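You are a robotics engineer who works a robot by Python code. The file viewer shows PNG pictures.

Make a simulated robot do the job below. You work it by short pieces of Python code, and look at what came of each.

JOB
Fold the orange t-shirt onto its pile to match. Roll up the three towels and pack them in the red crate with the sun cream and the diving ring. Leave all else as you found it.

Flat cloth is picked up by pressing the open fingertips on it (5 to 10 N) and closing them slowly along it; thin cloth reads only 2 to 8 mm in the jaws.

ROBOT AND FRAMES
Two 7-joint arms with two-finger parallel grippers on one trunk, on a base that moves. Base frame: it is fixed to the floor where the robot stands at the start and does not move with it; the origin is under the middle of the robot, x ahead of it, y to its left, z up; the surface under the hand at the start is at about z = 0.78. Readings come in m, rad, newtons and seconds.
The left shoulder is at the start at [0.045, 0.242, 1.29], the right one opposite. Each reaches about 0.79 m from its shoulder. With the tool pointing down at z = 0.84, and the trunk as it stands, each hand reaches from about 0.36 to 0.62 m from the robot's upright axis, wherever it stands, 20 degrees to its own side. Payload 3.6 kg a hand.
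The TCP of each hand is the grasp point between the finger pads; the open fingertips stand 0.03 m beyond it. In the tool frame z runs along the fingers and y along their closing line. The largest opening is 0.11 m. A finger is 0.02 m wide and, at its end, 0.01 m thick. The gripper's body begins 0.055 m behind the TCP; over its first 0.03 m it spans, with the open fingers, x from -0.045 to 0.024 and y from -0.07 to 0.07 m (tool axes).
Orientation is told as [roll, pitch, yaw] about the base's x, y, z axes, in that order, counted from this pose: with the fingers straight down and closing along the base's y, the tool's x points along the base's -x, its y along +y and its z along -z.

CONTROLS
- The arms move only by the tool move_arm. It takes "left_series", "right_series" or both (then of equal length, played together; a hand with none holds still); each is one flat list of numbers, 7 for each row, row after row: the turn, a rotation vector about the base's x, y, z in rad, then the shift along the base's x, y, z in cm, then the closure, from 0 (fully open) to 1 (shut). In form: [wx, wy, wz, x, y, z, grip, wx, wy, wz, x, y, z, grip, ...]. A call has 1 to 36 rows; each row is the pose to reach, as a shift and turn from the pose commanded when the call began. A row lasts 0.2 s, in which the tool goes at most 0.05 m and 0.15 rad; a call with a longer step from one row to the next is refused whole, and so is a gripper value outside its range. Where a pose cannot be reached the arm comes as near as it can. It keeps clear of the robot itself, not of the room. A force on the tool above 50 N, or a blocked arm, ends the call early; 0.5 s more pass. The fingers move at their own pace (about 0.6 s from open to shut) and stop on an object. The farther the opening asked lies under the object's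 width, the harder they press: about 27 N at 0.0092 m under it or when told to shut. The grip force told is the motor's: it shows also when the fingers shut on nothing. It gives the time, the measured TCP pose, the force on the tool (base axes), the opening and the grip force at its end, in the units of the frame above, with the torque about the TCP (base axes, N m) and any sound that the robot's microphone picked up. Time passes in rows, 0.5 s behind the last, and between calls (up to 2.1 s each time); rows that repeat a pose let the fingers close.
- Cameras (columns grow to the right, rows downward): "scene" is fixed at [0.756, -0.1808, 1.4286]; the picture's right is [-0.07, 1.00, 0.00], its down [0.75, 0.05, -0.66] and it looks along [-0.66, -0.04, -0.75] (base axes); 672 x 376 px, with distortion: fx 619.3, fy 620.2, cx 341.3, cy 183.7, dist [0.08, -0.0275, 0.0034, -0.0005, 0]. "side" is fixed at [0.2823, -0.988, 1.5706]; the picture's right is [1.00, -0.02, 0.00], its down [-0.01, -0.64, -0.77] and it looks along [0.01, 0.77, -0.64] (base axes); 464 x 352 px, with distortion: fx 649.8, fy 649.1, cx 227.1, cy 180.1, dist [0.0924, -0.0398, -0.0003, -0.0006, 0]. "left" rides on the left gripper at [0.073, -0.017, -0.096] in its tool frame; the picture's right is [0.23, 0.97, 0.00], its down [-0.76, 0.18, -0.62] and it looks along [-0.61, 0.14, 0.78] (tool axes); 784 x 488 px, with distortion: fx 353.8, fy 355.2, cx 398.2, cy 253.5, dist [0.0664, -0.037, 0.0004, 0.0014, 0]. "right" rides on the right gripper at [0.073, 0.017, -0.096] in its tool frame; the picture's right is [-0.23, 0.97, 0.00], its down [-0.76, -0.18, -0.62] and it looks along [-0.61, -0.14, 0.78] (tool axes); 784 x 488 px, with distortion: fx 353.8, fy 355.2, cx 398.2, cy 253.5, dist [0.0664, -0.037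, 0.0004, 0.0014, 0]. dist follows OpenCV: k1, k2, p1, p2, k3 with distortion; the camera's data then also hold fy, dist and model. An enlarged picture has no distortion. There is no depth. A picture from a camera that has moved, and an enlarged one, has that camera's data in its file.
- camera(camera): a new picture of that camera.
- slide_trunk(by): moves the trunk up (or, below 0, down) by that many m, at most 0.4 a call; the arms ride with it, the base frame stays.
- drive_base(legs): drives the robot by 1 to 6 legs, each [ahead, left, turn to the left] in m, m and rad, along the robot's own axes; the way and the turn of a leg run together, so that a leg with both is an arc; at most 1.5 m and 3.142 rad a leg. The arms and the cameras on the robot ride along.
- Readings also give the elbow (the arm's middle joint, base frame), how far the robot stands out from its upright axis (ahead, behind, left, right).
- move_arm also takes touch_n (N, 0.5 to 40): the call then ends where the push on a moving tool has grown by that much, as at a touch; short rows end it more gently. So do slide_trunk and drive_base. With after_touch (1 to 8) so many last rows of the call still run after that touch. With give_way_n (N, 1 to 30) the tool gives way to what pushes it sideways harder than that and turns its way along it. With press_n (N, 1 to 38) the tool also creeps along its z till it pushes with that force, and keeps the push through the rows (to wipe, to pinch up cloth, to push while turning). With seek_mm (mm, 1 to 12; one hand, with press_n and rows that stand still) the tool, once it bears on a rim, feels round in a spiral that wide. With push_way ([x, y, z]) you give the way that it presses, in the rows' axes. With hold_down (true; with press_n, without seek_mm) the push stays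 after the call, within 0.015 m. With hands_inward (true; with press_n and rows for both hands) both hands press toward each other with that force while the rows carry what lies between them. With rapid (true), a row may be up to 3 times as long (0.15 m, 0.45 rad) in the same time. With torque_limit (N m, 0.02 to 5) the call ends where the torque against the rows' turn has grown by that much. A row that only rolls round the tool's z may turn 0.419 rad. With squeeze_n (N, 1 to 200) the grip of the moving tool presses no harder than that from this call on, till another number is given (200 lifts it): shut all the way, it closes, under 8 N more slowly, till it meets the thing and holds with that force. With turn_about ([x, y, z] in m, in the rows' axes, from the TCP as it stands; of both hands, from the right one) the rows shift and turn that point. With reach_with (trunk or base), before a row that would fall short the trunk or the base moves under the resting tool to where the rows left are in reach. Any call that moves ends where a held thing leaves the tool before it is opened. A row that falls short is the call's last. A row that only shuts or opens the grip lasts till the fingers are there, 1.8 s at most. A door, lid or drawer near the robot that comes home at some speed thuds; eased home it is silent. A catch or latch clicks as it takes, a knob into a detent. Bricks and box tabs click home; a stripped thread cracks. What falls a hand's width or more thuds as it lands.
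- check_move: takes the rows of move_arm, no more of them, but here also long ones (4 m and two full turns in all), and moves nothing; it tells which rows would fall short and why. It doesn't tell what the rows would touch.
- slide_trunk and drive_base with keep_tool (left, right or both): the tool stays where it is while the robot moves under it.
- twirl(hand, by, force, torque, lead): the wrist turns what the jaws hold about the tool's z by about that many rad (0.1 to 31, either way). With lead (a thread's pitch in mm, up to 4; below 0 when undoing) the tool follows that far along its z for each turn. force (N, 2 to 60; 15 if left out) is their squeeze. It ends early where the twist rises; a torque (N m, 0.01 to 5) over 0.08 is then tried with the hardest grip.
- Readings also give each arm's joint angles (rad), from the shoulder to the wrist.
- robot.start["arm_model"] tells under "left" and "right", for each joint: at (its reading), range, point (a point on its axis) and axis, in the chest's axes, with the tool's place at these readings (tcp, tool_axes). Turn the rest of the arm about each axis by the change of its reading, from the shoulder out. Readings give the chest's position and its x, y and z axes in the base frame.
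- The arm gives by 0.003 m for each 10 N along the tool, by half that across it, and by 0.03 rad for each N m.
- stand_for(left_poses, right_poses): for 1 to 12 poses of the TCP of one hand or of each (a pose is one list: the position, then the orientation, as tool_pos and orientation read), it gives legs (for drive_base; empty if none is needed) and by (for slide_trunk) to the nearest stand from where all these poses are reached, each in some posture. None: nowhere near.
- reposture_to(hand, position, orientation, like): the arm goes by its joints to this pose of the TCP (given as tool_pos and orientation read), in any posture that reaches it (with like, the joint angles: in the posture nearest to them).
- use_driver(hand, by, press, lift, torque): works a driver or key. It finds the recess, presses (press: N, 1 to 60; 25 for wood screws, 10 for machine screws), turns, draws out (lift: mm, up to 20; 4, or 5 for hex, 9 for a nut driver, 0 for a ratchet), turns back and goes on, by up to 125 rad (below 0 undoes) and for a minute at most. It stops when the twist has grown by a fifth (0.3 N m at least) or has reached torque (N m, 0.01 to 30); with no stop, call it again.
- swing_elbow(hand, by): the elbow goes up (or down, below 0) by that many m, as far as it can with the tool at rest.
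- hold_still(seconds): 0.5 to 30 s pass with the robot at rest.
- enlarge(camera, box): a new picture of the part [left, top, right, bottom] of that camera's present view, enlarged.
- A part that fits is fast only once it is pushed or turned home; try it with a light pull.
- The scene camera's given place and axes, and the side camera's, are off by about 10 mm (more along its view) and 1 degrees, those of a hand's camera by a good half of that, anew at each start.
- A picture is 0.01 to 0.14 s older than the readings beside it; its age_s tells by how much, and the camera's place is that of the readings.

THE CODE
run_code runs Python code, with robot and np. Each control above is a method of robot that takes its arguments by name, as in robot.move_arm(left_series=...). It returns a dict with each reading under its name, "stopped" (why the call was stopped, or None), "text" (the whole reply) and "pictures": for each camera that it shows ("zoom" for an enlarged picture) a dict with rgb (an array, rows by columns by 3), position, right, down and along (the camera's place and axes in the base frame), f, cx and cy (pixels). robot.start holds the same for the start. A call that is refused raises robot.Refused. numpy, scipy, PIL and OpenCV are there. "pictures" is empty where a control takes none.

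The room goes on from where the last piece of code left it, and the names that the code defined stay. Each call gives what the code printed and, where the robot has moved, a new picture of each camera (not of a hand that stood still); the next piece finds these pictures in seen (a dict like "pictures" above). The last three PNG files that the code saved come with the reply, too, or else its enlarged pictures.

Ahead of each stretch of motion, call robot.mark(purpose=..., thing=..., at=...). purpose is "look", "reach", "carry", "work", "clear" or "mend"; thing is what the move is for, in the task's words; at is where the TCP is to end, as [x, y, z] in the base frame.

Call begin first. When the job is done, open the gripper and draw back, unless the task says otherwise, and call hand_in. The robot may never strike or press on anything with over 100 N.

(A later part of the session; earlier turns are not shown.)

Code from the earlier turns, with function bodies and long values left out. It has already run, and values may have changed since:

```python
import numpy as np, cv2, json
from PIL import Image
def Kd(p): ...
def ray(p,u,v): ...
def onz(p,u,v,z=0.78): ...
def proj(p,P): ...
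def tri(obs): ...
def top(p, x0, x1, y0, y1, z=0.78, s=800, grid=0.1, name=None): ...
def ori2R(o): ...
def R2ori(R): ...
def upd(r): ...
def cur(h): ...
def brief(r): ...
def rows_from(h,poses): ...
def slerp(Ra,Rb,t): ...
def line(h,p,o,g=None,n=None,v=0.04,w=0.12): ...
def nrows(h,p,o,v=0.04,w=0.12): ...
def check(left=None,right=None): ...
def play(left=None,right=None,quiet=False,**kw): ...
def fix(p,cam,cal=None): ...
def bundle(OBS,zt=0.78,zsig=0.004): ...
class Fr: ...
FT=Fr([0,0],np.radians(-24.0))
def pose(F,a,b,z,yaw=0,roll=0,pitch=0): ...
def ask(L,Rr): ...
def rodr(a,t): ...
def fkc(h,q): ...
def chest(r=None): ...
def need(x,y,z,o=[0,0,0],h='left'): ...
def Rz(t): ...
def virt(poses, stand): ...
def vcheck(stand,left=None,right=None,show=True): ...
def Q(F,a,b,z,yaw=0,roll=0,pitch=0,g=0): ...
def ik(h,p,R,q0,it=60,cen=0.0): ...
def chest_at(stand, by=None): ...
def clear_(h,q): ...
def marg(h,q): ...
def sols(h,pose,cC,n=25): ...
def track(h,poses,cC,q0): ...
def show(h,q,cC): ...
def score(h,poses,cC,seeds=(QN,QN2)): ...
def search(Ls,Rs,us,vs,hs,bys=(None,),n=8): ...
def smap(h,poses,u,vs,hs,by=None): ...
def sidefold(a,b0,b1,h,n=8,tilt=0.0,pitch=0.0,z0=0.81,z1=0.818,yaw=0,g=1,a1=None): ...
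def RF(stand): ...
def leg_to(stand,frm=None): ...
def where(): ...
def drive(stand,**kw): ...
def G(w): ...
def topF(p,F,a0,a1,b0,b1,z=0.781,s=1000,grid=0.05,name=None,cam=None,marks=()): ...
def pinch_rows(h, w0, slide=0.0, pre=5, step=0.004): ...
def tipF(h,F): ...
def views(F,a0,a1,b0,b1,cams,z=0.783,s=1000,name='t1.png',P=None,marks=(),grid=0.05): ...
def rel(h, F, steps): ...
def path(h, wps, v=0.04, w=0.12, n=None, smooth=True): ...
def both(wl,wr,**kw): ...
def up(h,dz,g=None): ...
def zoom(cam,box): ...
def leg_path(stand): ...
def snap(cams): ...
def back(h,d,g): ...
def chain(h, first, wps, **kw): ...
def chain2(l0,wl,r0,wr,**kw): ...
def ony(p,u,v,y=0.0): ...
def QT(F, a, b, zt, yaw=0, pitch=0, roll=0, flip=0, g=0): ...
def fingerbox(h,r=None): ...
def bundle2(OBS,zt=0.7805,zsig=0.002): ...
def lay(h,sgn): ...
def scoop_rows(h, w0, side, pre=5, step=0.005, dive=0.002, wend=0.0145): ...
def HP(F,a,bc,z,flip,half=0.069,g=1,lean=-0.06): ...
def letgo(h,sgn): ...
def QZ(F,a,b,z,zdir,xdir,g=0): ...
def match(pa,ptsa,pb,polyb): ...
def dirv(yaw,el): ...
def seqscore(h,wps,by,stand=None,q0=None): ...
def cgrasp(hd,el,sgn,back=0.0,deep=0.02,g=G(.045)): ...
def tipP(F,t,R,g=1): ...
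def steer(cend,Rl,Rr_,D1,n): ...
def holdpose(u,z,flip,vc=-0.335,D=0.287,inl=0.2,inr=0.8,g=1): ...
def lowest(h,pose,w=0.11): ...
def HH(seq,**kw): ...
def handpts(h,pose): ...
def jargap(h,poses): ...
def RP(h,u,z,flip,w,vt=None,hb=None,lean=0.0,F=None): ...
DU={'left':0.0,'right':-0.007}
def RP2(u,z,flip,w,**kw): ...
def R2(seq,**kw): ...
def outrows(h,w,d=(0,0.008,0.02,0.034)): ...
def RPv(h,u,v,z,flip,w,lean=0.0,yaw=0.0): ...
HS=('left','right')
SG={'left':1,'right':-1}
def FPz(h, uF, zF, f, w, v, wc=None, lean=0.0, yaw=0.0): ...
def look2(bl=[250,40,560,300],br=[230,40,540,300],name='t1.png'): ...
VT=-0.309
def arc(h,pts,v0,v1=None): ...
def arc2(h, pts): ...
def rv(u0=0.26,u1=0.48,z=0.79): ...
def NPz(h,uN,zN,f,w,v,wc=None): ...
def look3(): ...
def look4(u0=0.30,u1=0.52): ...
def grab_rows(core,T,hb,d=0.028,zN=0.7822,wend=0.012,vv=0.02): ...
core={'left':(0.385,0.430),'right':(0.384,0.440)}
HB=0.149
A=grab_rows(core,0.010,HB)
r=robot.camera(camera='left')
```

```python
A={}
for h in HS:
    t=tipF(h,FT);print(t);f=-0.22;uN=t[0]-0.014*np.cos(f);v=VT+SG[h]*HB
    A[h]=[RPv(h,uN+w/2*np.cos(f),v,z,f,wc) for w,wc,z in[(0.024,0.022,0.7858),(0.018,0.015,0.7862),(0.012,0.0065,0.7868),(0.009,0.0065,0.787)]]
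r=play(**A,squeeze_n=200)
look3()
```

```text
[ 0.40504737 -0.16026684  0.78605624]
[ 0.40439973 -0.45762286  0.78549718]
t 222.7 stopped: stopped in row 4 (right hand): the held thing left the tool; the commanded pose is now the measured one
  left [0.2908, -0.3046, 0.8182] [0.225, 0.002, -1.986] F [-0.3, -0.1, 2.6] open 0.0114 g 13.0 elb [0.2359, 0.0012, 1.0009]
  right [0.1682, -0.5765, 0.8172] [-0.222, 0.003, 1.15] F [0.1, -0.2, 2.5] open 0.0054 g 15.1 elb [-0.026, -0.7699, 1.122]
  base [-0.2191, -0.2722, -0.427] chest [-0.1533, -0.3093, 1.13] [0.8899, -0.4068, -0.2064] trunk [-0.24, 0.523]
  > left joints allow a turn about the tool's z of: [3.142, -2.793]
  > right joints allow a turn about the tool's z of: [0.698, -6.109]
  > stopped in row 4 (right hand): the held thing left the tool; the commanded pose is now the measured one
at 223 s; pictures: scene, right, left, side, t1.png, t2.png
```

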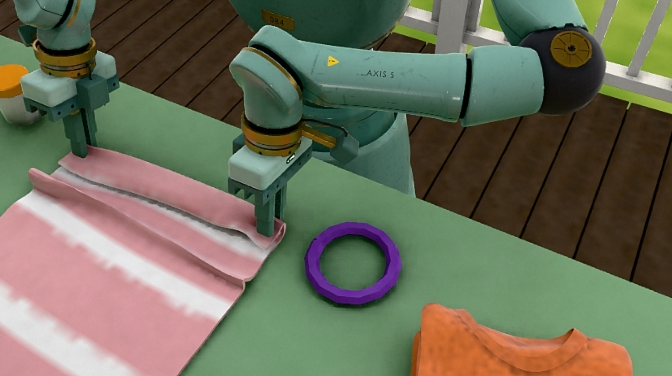

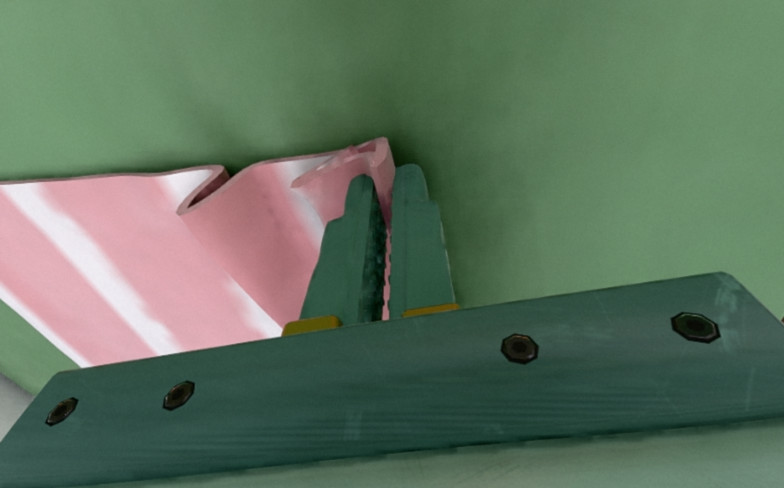

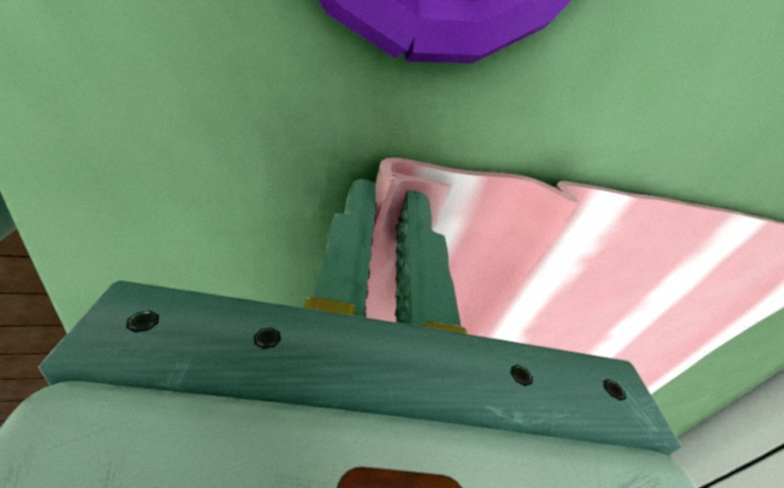

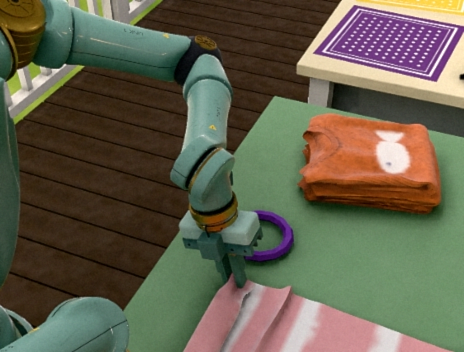

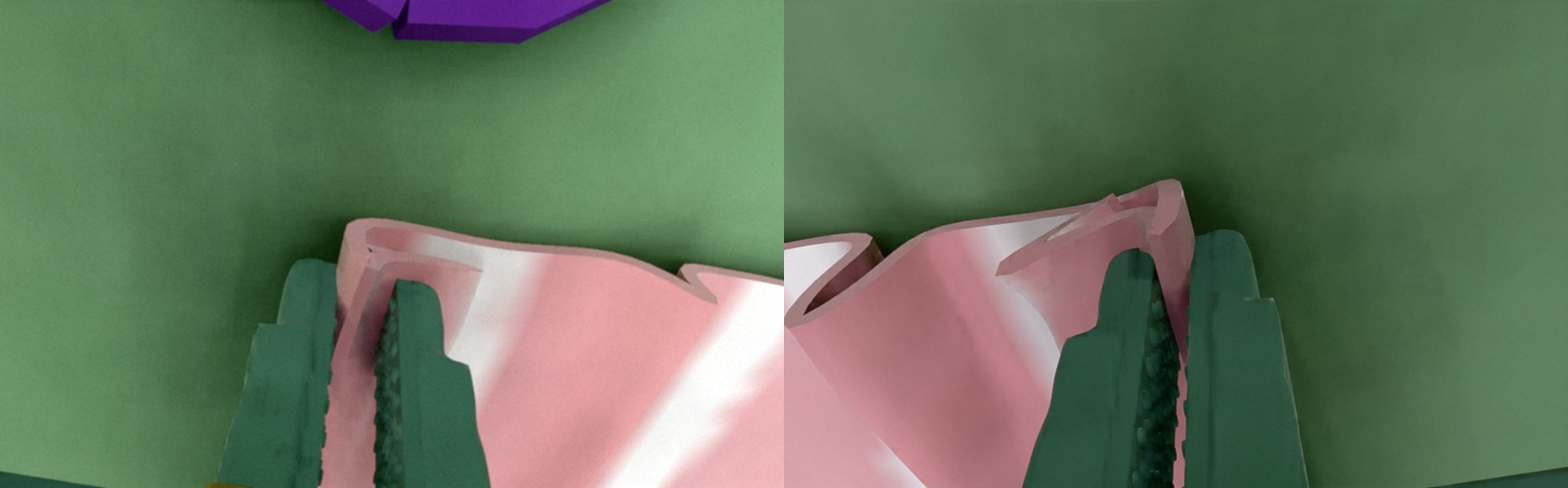

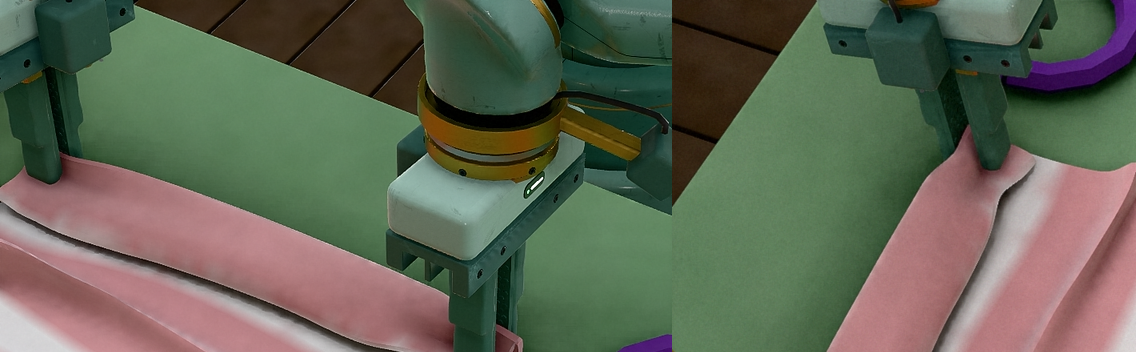

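```python
print(tipF('left',FT),tipF('right',FT))
wl=[RPv('left',0.385,VT+HB+0.002,0.793,-0.2,0.006),RPv('left',0.326,VT+HB+0.003,0.794,-0.15,0.006)]
wr=[RPv('right',0.383,VT-HB-0.002,0.793,-0.2,0.001),RPv('right',0.310,VT-HB-0.003,0.794,-0.15,0.001)]
A=both(wl,wr,v=0.015)
for h,w in(('left',0.006),('right',0.001)): A[h]=[(p,R,G(w)) for p,R,g in A[h]]
check(**A);r=play(**A)
look2();views(FT,0.26,0.66,-0.52,-0.08,['scene'],z=0.786,s=1500,grid=0.05,name='t2.png',P=r['pictures'])
```

```text
[ 0.39624393 -0.15990384  0.78895624] [ 0.39474727 -0.45834631  0.78793636]
every row is in reach
t 224.4 stopped: None
  left [0.2301, -0.2747, 0.8231] [0.15, -0.002, -1.986] F [-0.4, -1.4, 0.7] open 0.0107 g 11.3 elb [0.2289, 0.0259, 1.0092]
  right [0.092, -0.5448, 0.823] [-0.152, 0.004, 1.148] F [1.1, 1.5, 0.1] open 0.0062 g 3.1 elb [-0.0399, -0.781, 1.111]
  base [-0.2191, -0.2722, -0.427] chest [-0.1529, -0.3095, 1.1299] [0.8898, -0.4068, -0.2069] trunk [-0.24, 0.523]
  > left joints allow a turn about the tool's z of: [3.316, -2.618]
  > right joints allow a turn about the tool's z of: [0.524, -6.283]
at 224 s; pictures: scene, right, left, side, t1.png, t2.png
```

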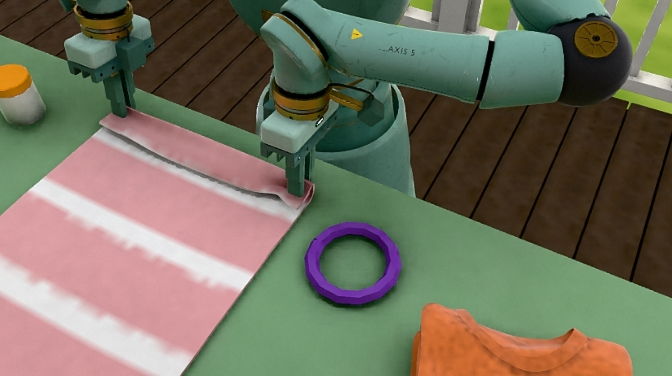

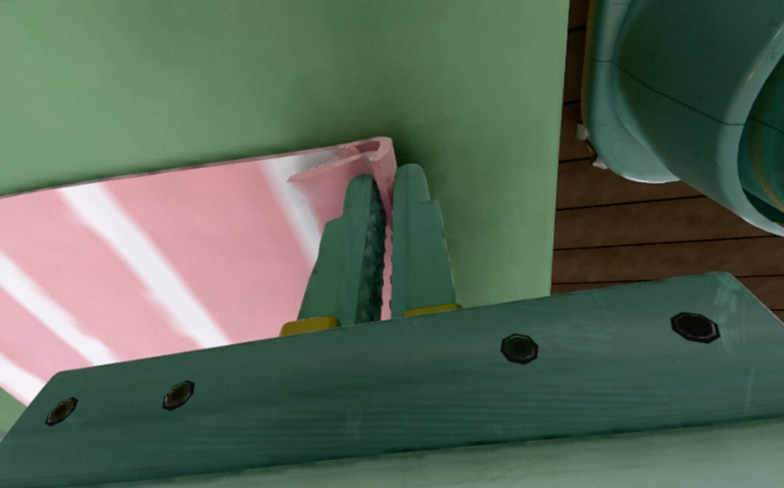

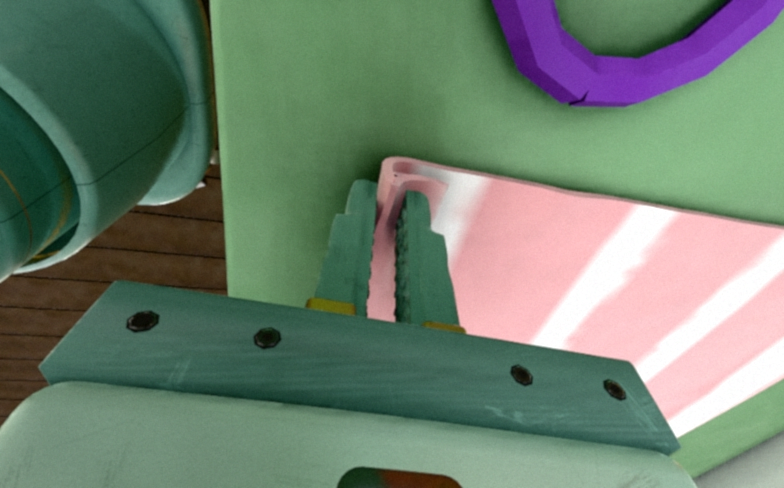

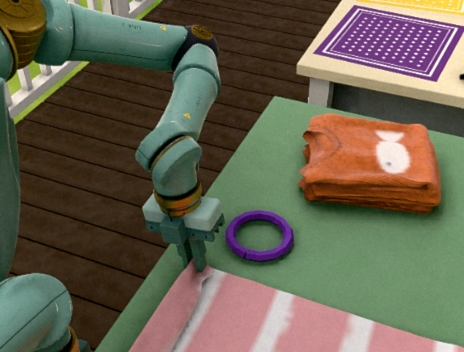

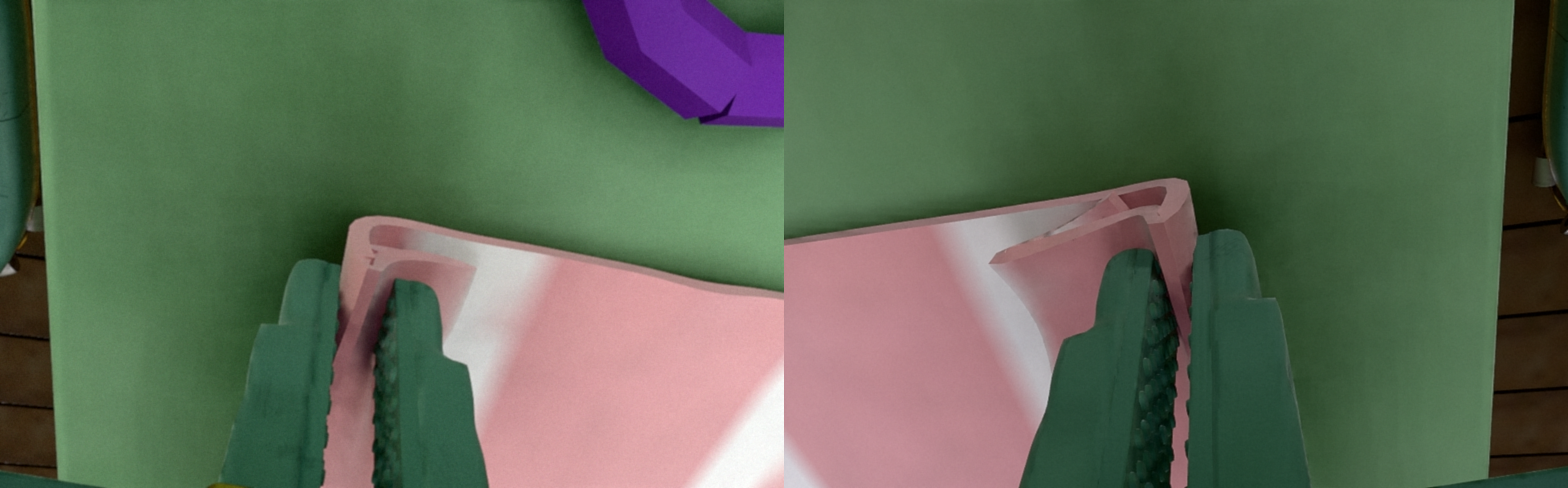

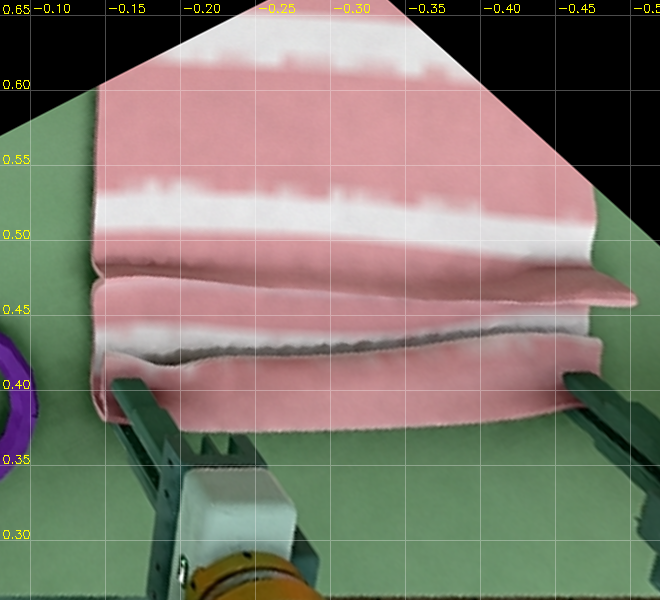

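```python
def flip_rows(h,s0,z0,f0,s1,z1,v,wc,f1=0.72,n=8,lift=None):
    rho=(s1-s0)/2;lift=rho*0.85 if lift is None else lift;out=[]
    for t in np.arange(1,n+1)/n:
        a=np.pi*t
        out.append(RPv(h,s0+rho*(1-np.cos(a)),v,z0+(z1-z0)*t+lift*np.sin(a),f0+(f1-f0)*min(1,t*1.04),wc))
    return out
def rel_rows(h,s1,z1,b,w,unext,wn,fn,f1=0.72,bn=None,out=0.024,zn=0.838):
    bn=HB if bn is None else bn
    K=[(0.001,0,0.001,f1,w+0.008),(0.003,0.002,0.003,f1,w+0.012),(0.007,0.45*out,0.006,f1,w+0.014),(0.012,0.85*out,0.012,f1-0.05,w+0.016),(0.015,out,0.022,f1-0.16,w+0.02)]
    P=[RPv(h,s1+du,VT+SG[h]*(b+db),z1+dz,f,ww) for du,db,dz,f,ww in K]
    fa=f1-0.16;n=int(np.ceil((fa-fn)/0.14))
    for t in np.arange(1,n+1)/n:
        s=t*t*(3-2*t)
        P.append(RPv(h,s1+0.015+(unext-s1-0.015)*s,VT+SG[h]*(b+out+(bn-b-out)*s),z1+0.022+(zn-z1-0.022)*np.sin(t*np.pi/2),fa+(fn-fa)*t,w+0.02+(wn-w-0.02)*t))
    return P
b=HB+0.003
L=flip_rows('left',0.326,0.794,-0.15,0.378,0.803,VT+b,0.006,lift=0.018)
Rr=flip_rows('right',0.310,0.794,-0.15,0.380,0.802,VT-b,0.001,lift=0.027)
robot.mark(purpose='work',thing='pink towel',at=list(FT.w(0.40,-0.309,0.825)))
check(L,Rr);r=play(L,Rr)
look3()
```

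```text
every row is in reach
t 226.4 stopped: None
  left [0.3003, -0.3055, 0.8252] [-0.724, -0.007, -1.993] F [0.5, -3.5, 1.2] open 0.0086 g 5.7 elb [0.2659, -0.119, 1.04]
  right [0.1779, -0.5838, 0.8243] [0.725, -0.012, 1.147] F [-0.5, 1.9, -0.1] open 0.0062 g 3.4 elb [0.0329, -0.692, 1.0829]
  base [-0.2191, -0.2722, -0.427] chest [-0.1524, -0.3094, 1.1303] [0.8898, -0.4068, -0.2069] trunk [-0.24, 0.523]
  > left joints allow a turn about the tool's z of: [3.316, -3.142]
  > right joints allow a turn about the tool's z of: [1.396, -4.538]
at 226 s; pictures: scene, right, left, side, t1.png, t2.png
```

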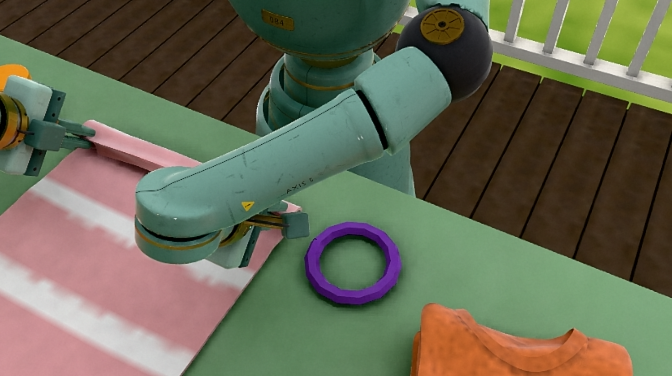

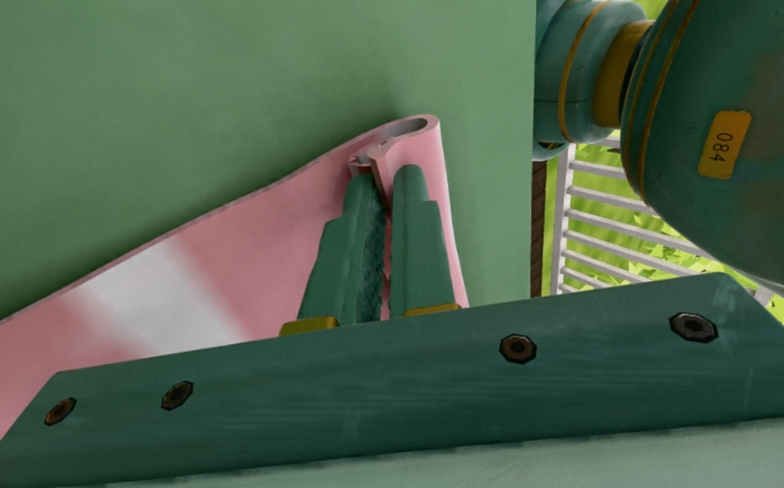

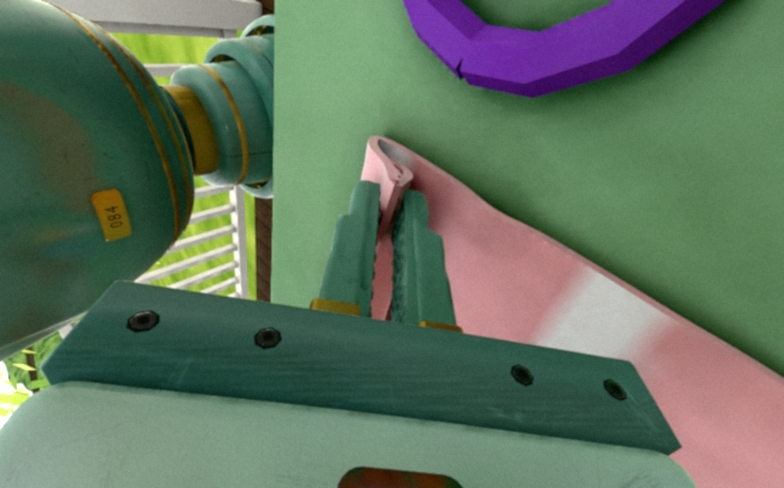

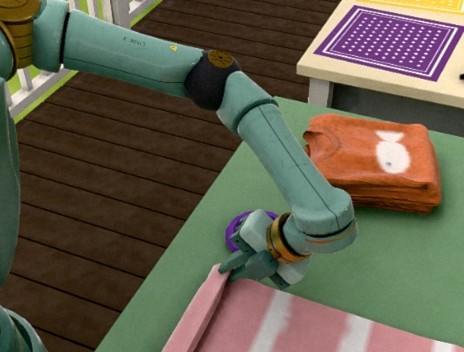

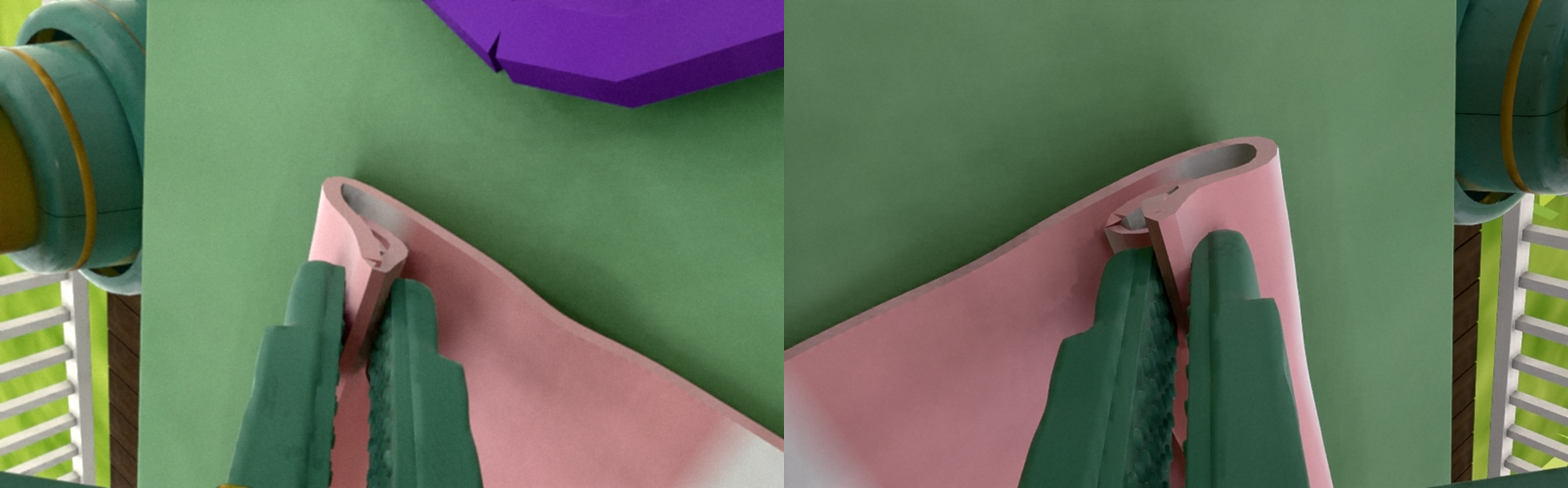

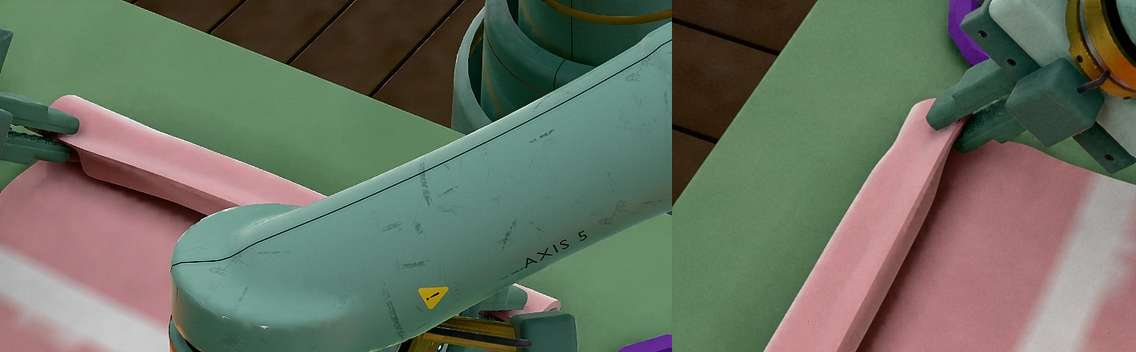

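```python
L=rel_rows('left',0.378,0.803,b,0.008,0.362,0.038,-0.05);Rr=rel_rows('right',0.380,0.802,b,0.006,0.358,0.038,-0.05)
print(jargap('right',Rr));check(L,Rr);r=play(L,Rr)
look4(0.28,0.50)
```

```text
0.074
every row is in reach
t 229.1 stopped: None
  left [0.2631, -0.2922, 0.8678] [0.053, 0.002, -1.986] F [-0.1, -0.2, 0.3] open 0.0386 g 0.1 elb [0.25, 0.0011, 1.0412]
  right [0.1385, -0.5641, 0.868] [-0.054, 0.005, 1.15] F [-0.1, 0.4, -0.3] open 0.0382 g 0.1 elb [-0.0369, -0.777, 1.147]
  base [-0.2191, -0.2722, -0.427] chest [-0.1533, -0.309, 1.1311] [0.89, -0.4069, -0.2057] trunk [-0.24, 0.523]
  > left joints allow a turn about the tool's z of: [3.665, -2.793]
  > right joints allow a turn about the tool's z of: [0.873, -5.76]
at 229 s; pictures: scene, right, left, side, t1.png, t3.png, t2.png
```

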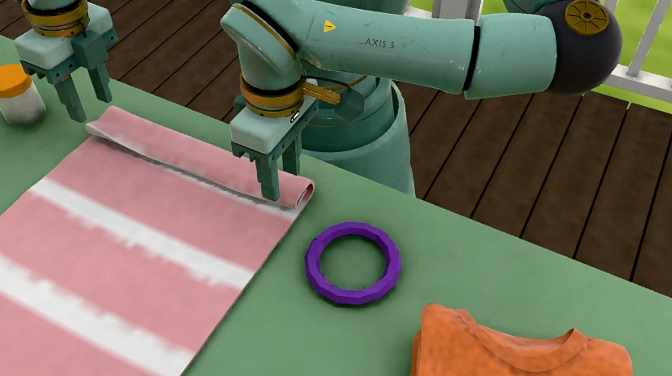

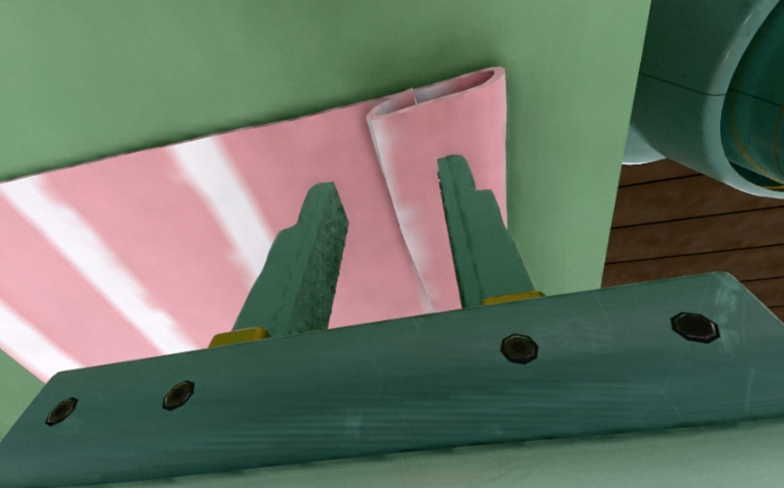

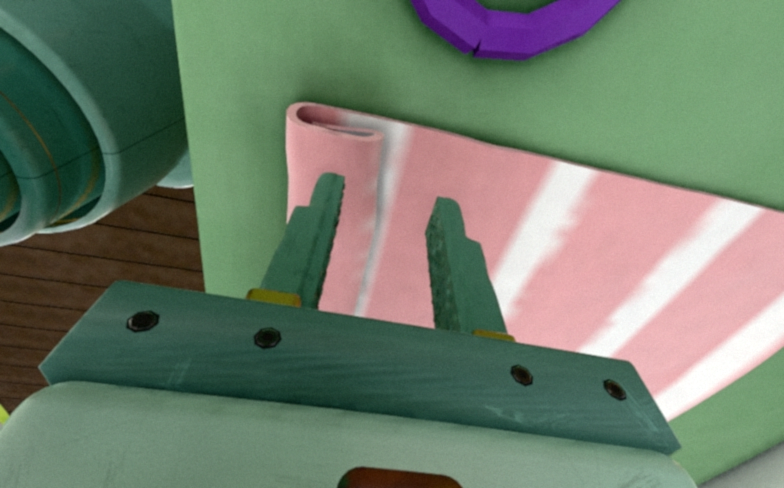

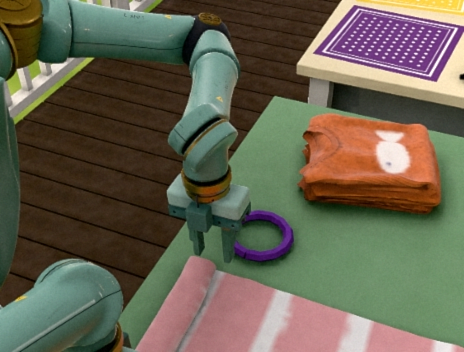

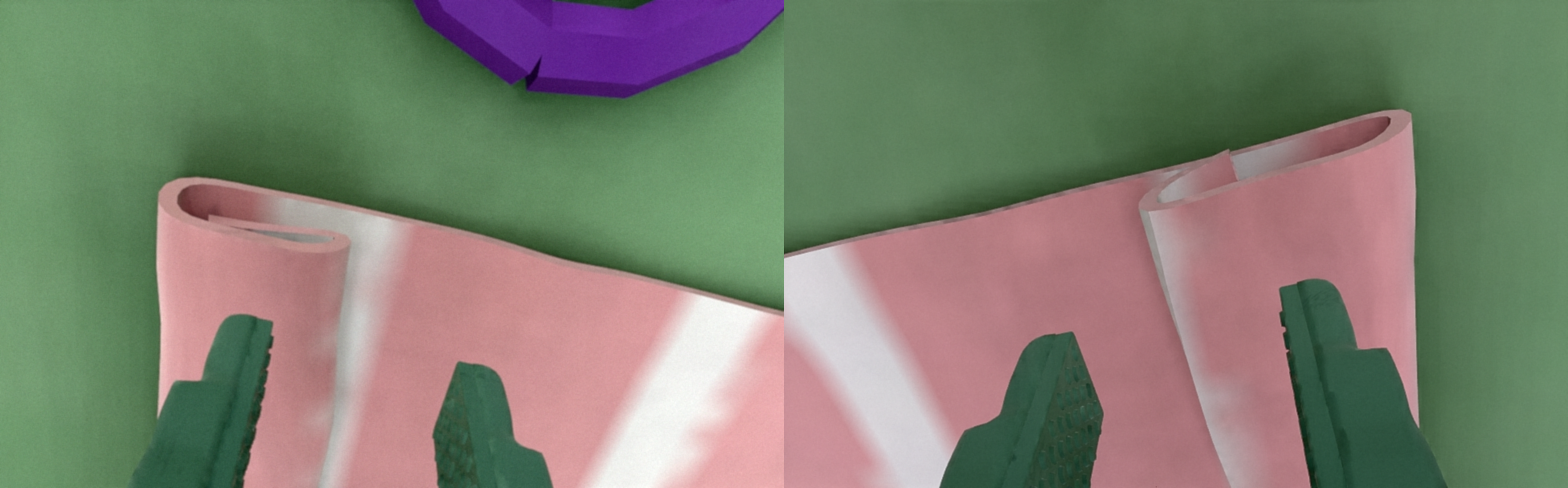

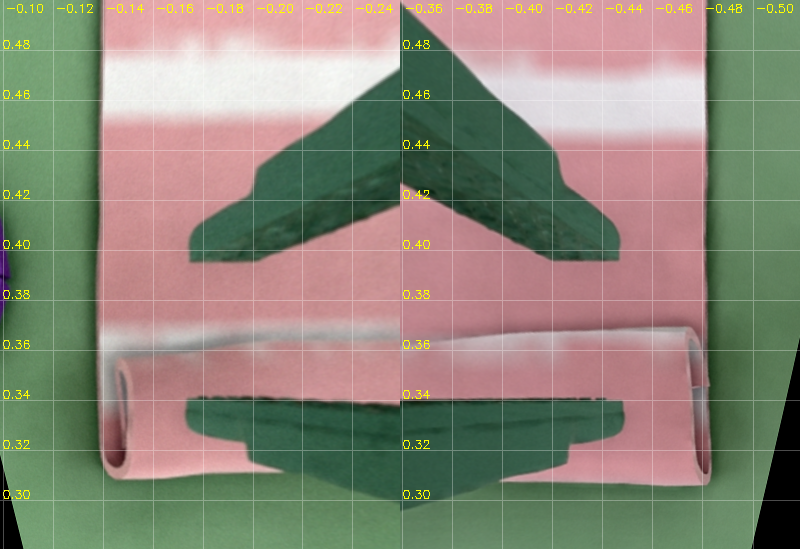

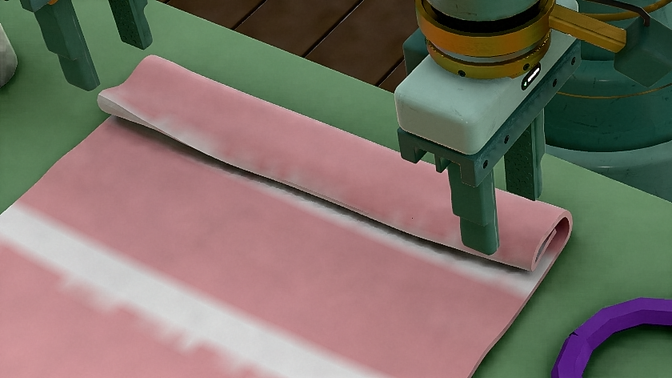

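```python
HB=0.152
def pinch2(ubs,Ts,w0=0.032,hb=None,wc=0.002,vv=0.02):
    hb=HB if hb is None else hb;R={};C={}
    for h in HS:
        f0=-np.arcsin(min(0.55,(Ts[h]-0.0022)/w0));v=VT+SG[h]*hb
        uc=ubs[h]-0.006+w0/2*np.cos(f0);zc=0.7822-w0/2*np.sin(f0);C[h]=(uc,zc,f0)
        R[h]=[RPv(h,uc-0.002,v,zc+0.022,f0,w0),RPv(h,uc,v,zc,f0,w0)]
    A=both(R['left'],R['right'],v=vv,w=0.13)
    for h in HS:
        uc,zc,f0=C[h];v=VT+SG[h]*hb
        A[h]+=[RPv(h,uc,v,zc,f0,w) for w in(w0*0.78,w0*0.52,max(wc,w0*0.25),wc)]
    return A,C
def carry_rows(h,c,s1,z1,f1,v,wc,lift,n=8):
    s0,z0,f0=c;out=[]
    for t in np.arange(1,n+1)/n:
        a=np.pi*t;s=0.6*(1-np.cos(a))/2+0.4*t
        out.append(RPv(h,s0+(s1-s0)*s,v,z0+(z1-z0)*t+lift*np.sin(a)**0.8,f0+(f1-f0)*t,wc))
    return out
A,C=pinch2({'left':0.309,'right':0.306},{'left':0.010,'right':0.0075})
print(C)
A['left']+=carry_rows('left',C['left'],0.398,0.799,0.45,VT+HB+0.002,0.002,0.024,n=9)
A['right']+=carry_rows('right',C['right'],0.412,0.799,0.45,VT-HB-0.002,0.002,0.024,n=9)
robot.mark(purpose='work',thing='pink towel',at=list(FT.w(0.42,-0.309,0.826)))
n=len(A['left'])-5
B={h:A[h][n:] for h in HS};A={h:A[h][:n] for h in HS}
check(**A);r=play(**A)
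look3()
```

```text
{'left': (np.float64(0.31851740957763247), np.float64(0.7861), np.float64(-0.24623060843583977)), 'right': (np.float64(0.31577902088217136), np.float64(0.78485), np.float64(-0.16639173051325815))}
every row is in reach
t 233.8 stopped: None
  left [0.2604, -0.286, 0.8458] [-0.063, 0.0, -1.988] F [0.0, -0.5, 0.5] open 0.0048 g 27.7 elb [0.2489, -0.002, 1.0339]
  right [0.1407, -0.5682, 0.8451] [0.106, -0.003, 1.157] F [-0.4, 0.4, -0.3] open 0.0048 g 17.7 elb [-0.031, -0.7737, 1.127]
  base [-0.2191, -0.2722, -0.427] chest [-0.1533, -0.309, 1.1311] [0.89, -0.4069, -0.2058] trunk [-0.24, 0.523]
  > left joints allow a turn about the tool's z of: [3.665, -2.793]
  > right joints allow a turn about the tool's z of: [1.047, -5.411]
at 234 s; pictures: scene, right, left, side, t1.png, t2.png
```

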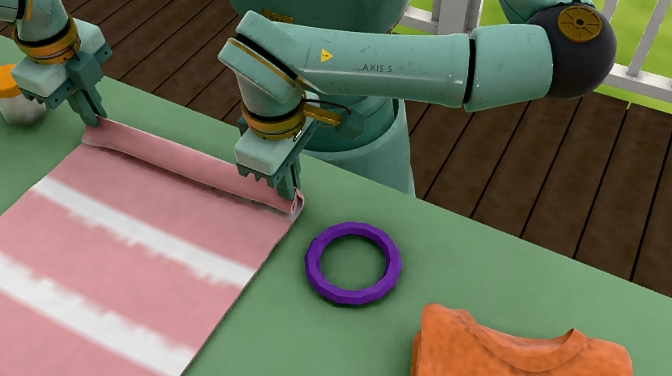

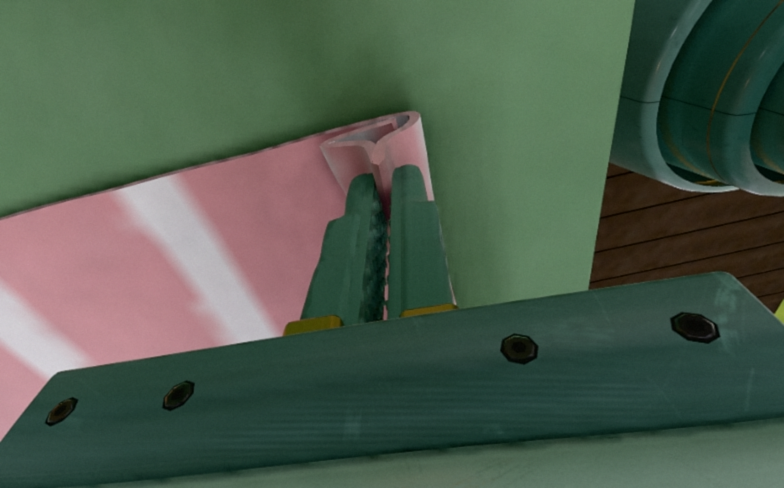

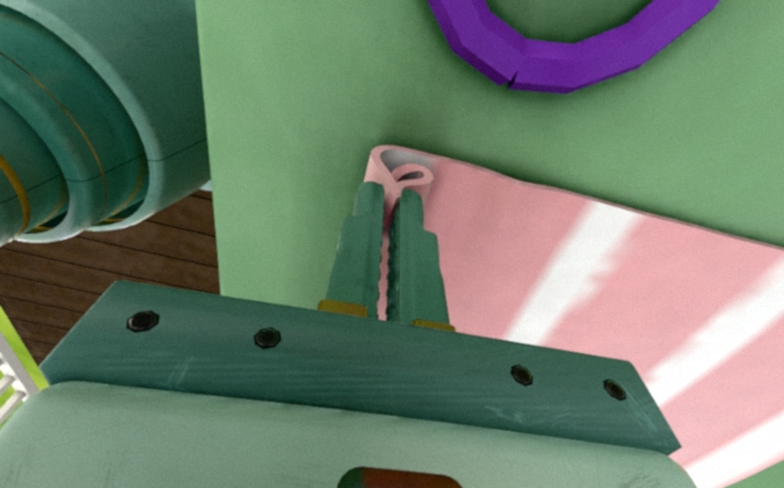

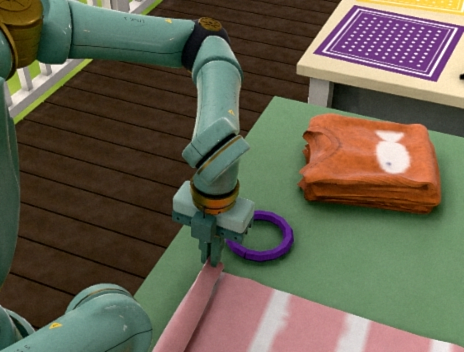

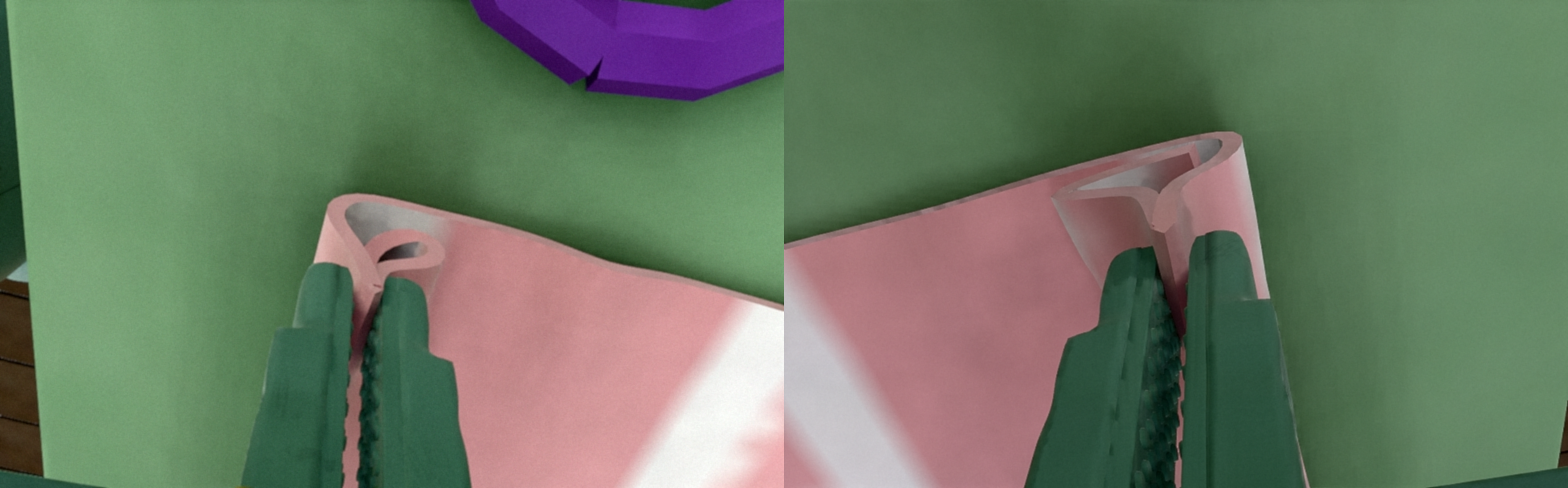

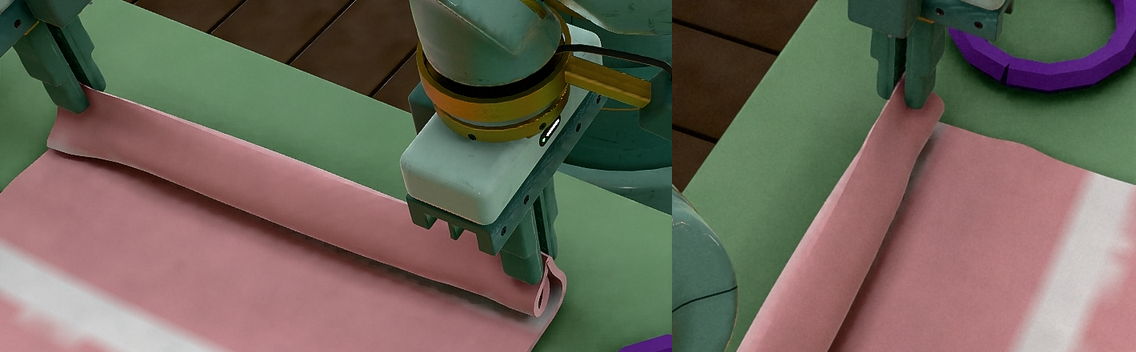

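```python
print(tipF('left',FT),tipF('right',FT))
L=[RPv('left',u,VT+HB+0.002,z,f,0.002) for u,z,f in[(0.361,0.815,0.2),(0.368,0.813,0.34),(0.374,0.811,0.48),(0.381,0.808,0.6),(0.387,0.805,0.69),(0.393,0.802,0.72),(0.399,0.801,0.72)]]
Rr=[RPv('right',u,VT-HB-0.002,z,f,0.002) for u,z,f in[(0.369,0.816,0.23),(0.379,0.814,0.36),(0.388,0.811,0.49),(0.396,0.808,0.6),(0.403,0.805,0.69),(0.409,0.802,0.72),(0.413,0.801,0.72)]]
check(L,Rr);r=play(L,Rr)
look2([300,80,480,230],[300,80,480,230])
a=zoom('scene',[70,80,340,240]);b_=zoom('side',[130,230,290,352])
Image.fromarray(np.hstack([a['rgb'][:352],b_['rgb'][:352]])).save('t2.png')
```

```text
[ 0.35232517 -0.15536294  0.81585952] [ 0.35646914 -0.46177532  0.81526852]
every row is in reach
t 235.9 stopped: None
  left [0.3195, -0.3118, 0.8228] [-0.723, 0.0, -1.993] F [0.2, -3.3, 1.4] open 0.0045 g 26.8 elb [0.263, -0.142, 1.0418]
  right [0.2072, -0.5993, 0.8231] [0.723, 0.005, 1.154] F [-0.6, 2.0, -0.8] open 0.0046 g 17.1 elb [0.053, -0.645, 1.069]
  base [-0.2191, -0.2722, -0.427] chest [-0.1532, -0.3092, 1.1311] [0.89, -0.4069, -0.2059] trunk [-0.24, 0.523]
  > left joints allow a turn about the tool's z of: [3.316, -3.142]
  > right joints allow a turn about the tool's z of: [1.745, -4.189]
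at 236 s; pictures: scene, right, left, side, t1.png, t2.png
```

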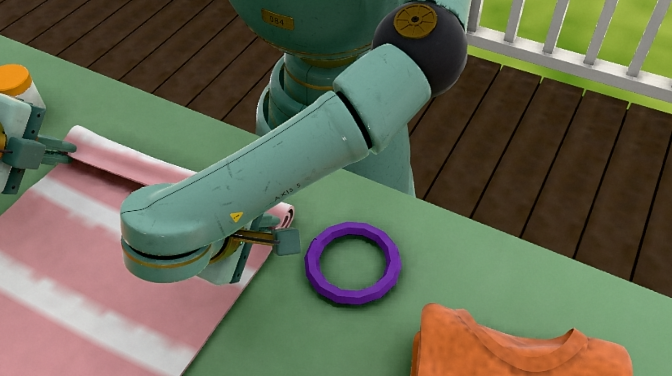

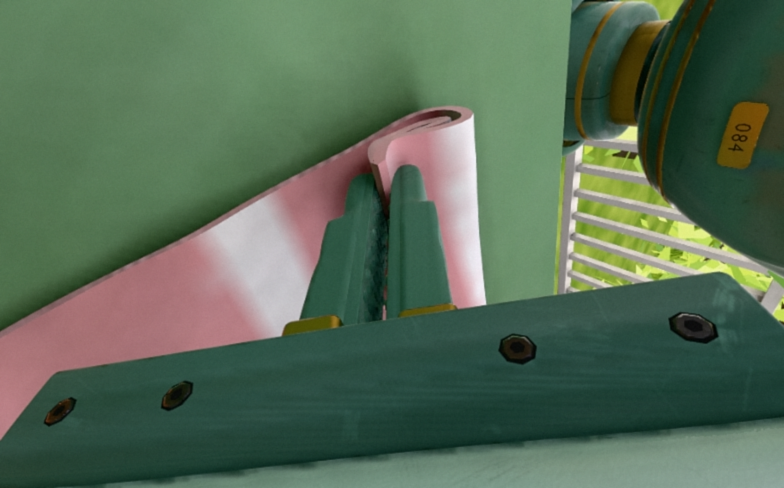

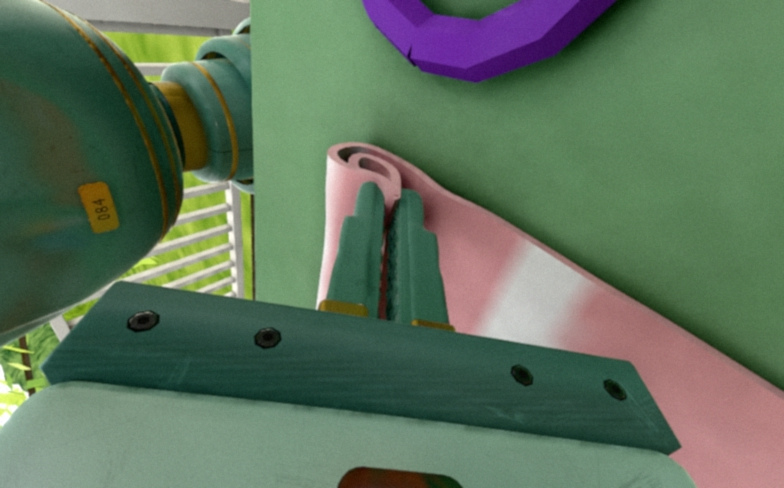

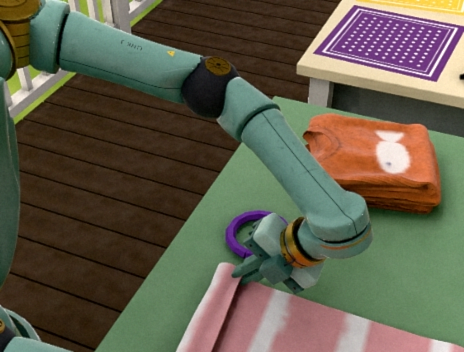

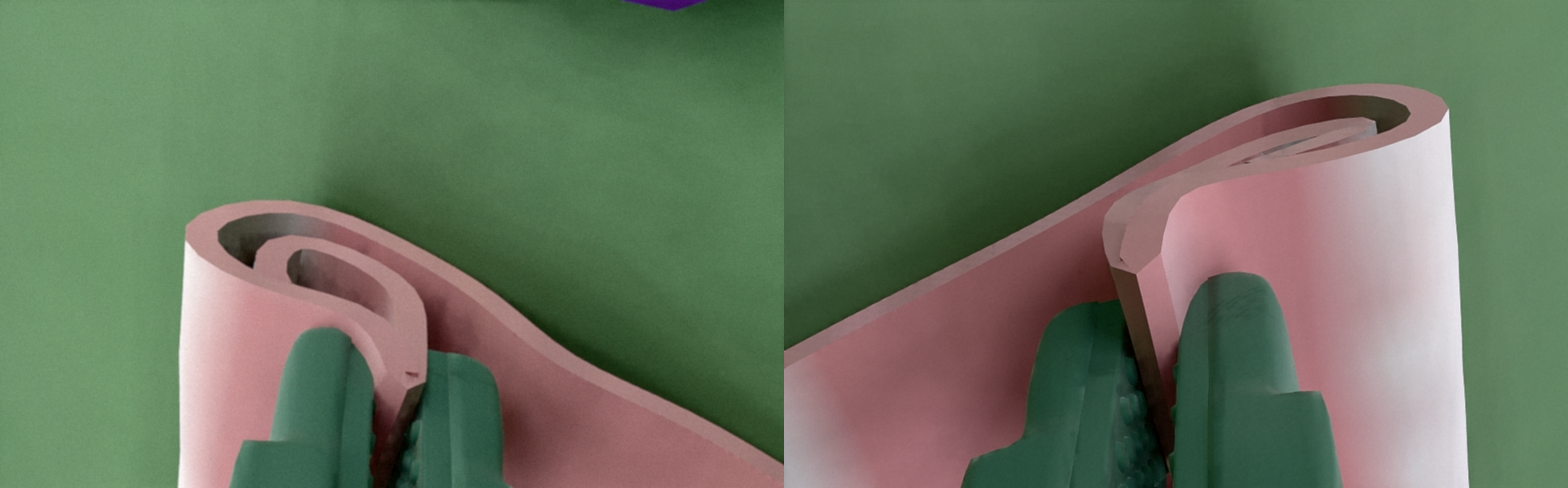

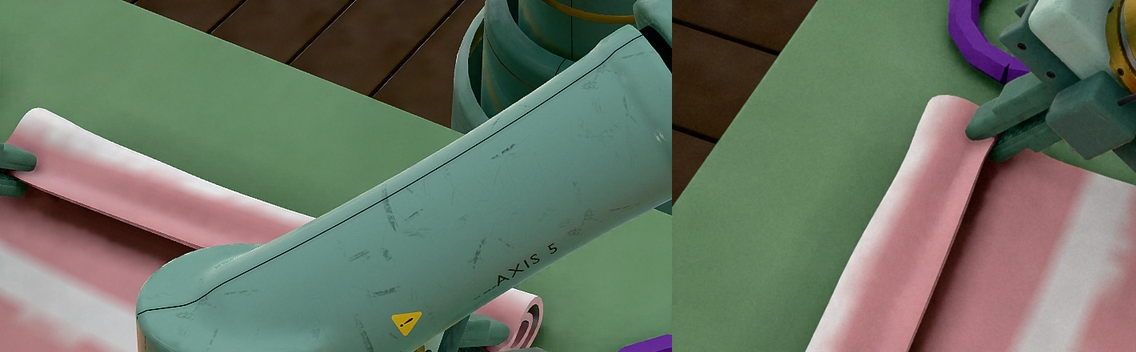

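```python
def rel2(h,s1,z1,f1,v,unext,wn,fn,zt=0.802,zn=0.84,vn=None):
    vn=v if vn is None else vn
    uN=s1-0.003
    K=[(0.0,z1+0.002,f1-0.12,0.011),(0.001,max(zt,z1+0.001),f1-0.26,0.016),(0.002,zt,f1-0.40,0.021),(0.003,zt+0.002,f1-0.52,0.025),(0.003,zt+0.012,f1-0.62,0.029)]
    P=[NPz(h,uN+du,z,f,w,v) for du,z,f,w in K]
    u5=uN+0.003+0.0145;z5=zt+0.011;f5=f1-0.62
    for t in(1/3,2/3,1):
        P.append(RPv(h,u5+(unext-u5)*(t*t*(3-2*t)*0.7+0.3*t*t),v+(vn-v)*t,z5+(zn-z5)*np.sin(t*np.pi/2),f5+(fn-f5)*t,0.029+(wn-0.029)*t))
    return P
L=rel2('left',0.399,0.801,0.72,VT+HB+0.002,0.378,0.036,-0.15);Rr=rel2('right',0.413,0.801,0.72,VT-HB-0.002,0.382,0.036,-0.15)
check(L,Rr);r=play(L,Rr)
look4(0.30,0.52)
```

```text
every row is in reach
t 238.4 stopped: None
  left [0.2783, -0.2933, 0.8703] [0.157, -0.002, -1.988] F [-0.2, -0.5, -0.4] open 0.0365 g 0.1 elb [0.2479, 0.0079, 1.042]
  right [0.1563, -0.5768, 0.8705] [-0.15, -0.003, 1.147] F [-0.2, 0.0, 0.0] open 0.0357 g 0.1 elb [-0.039, -0.779, 1.1539]
  base [-0.2191, -0.2722, -0.427] chest [-0.1531, -0.3093, 1.1305] [0.8898, -0.4068, -0.2065] trunk [-0.24, 0.523]
  > left joints allow a turn about the tool's z of: [3.316, -2.793]
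  > right joints allow a turn about the tool's z of: [0.873, -5.76]
at 238 s; pictures: scene, right, left, side, t1.png, t3.png, t2.png
```

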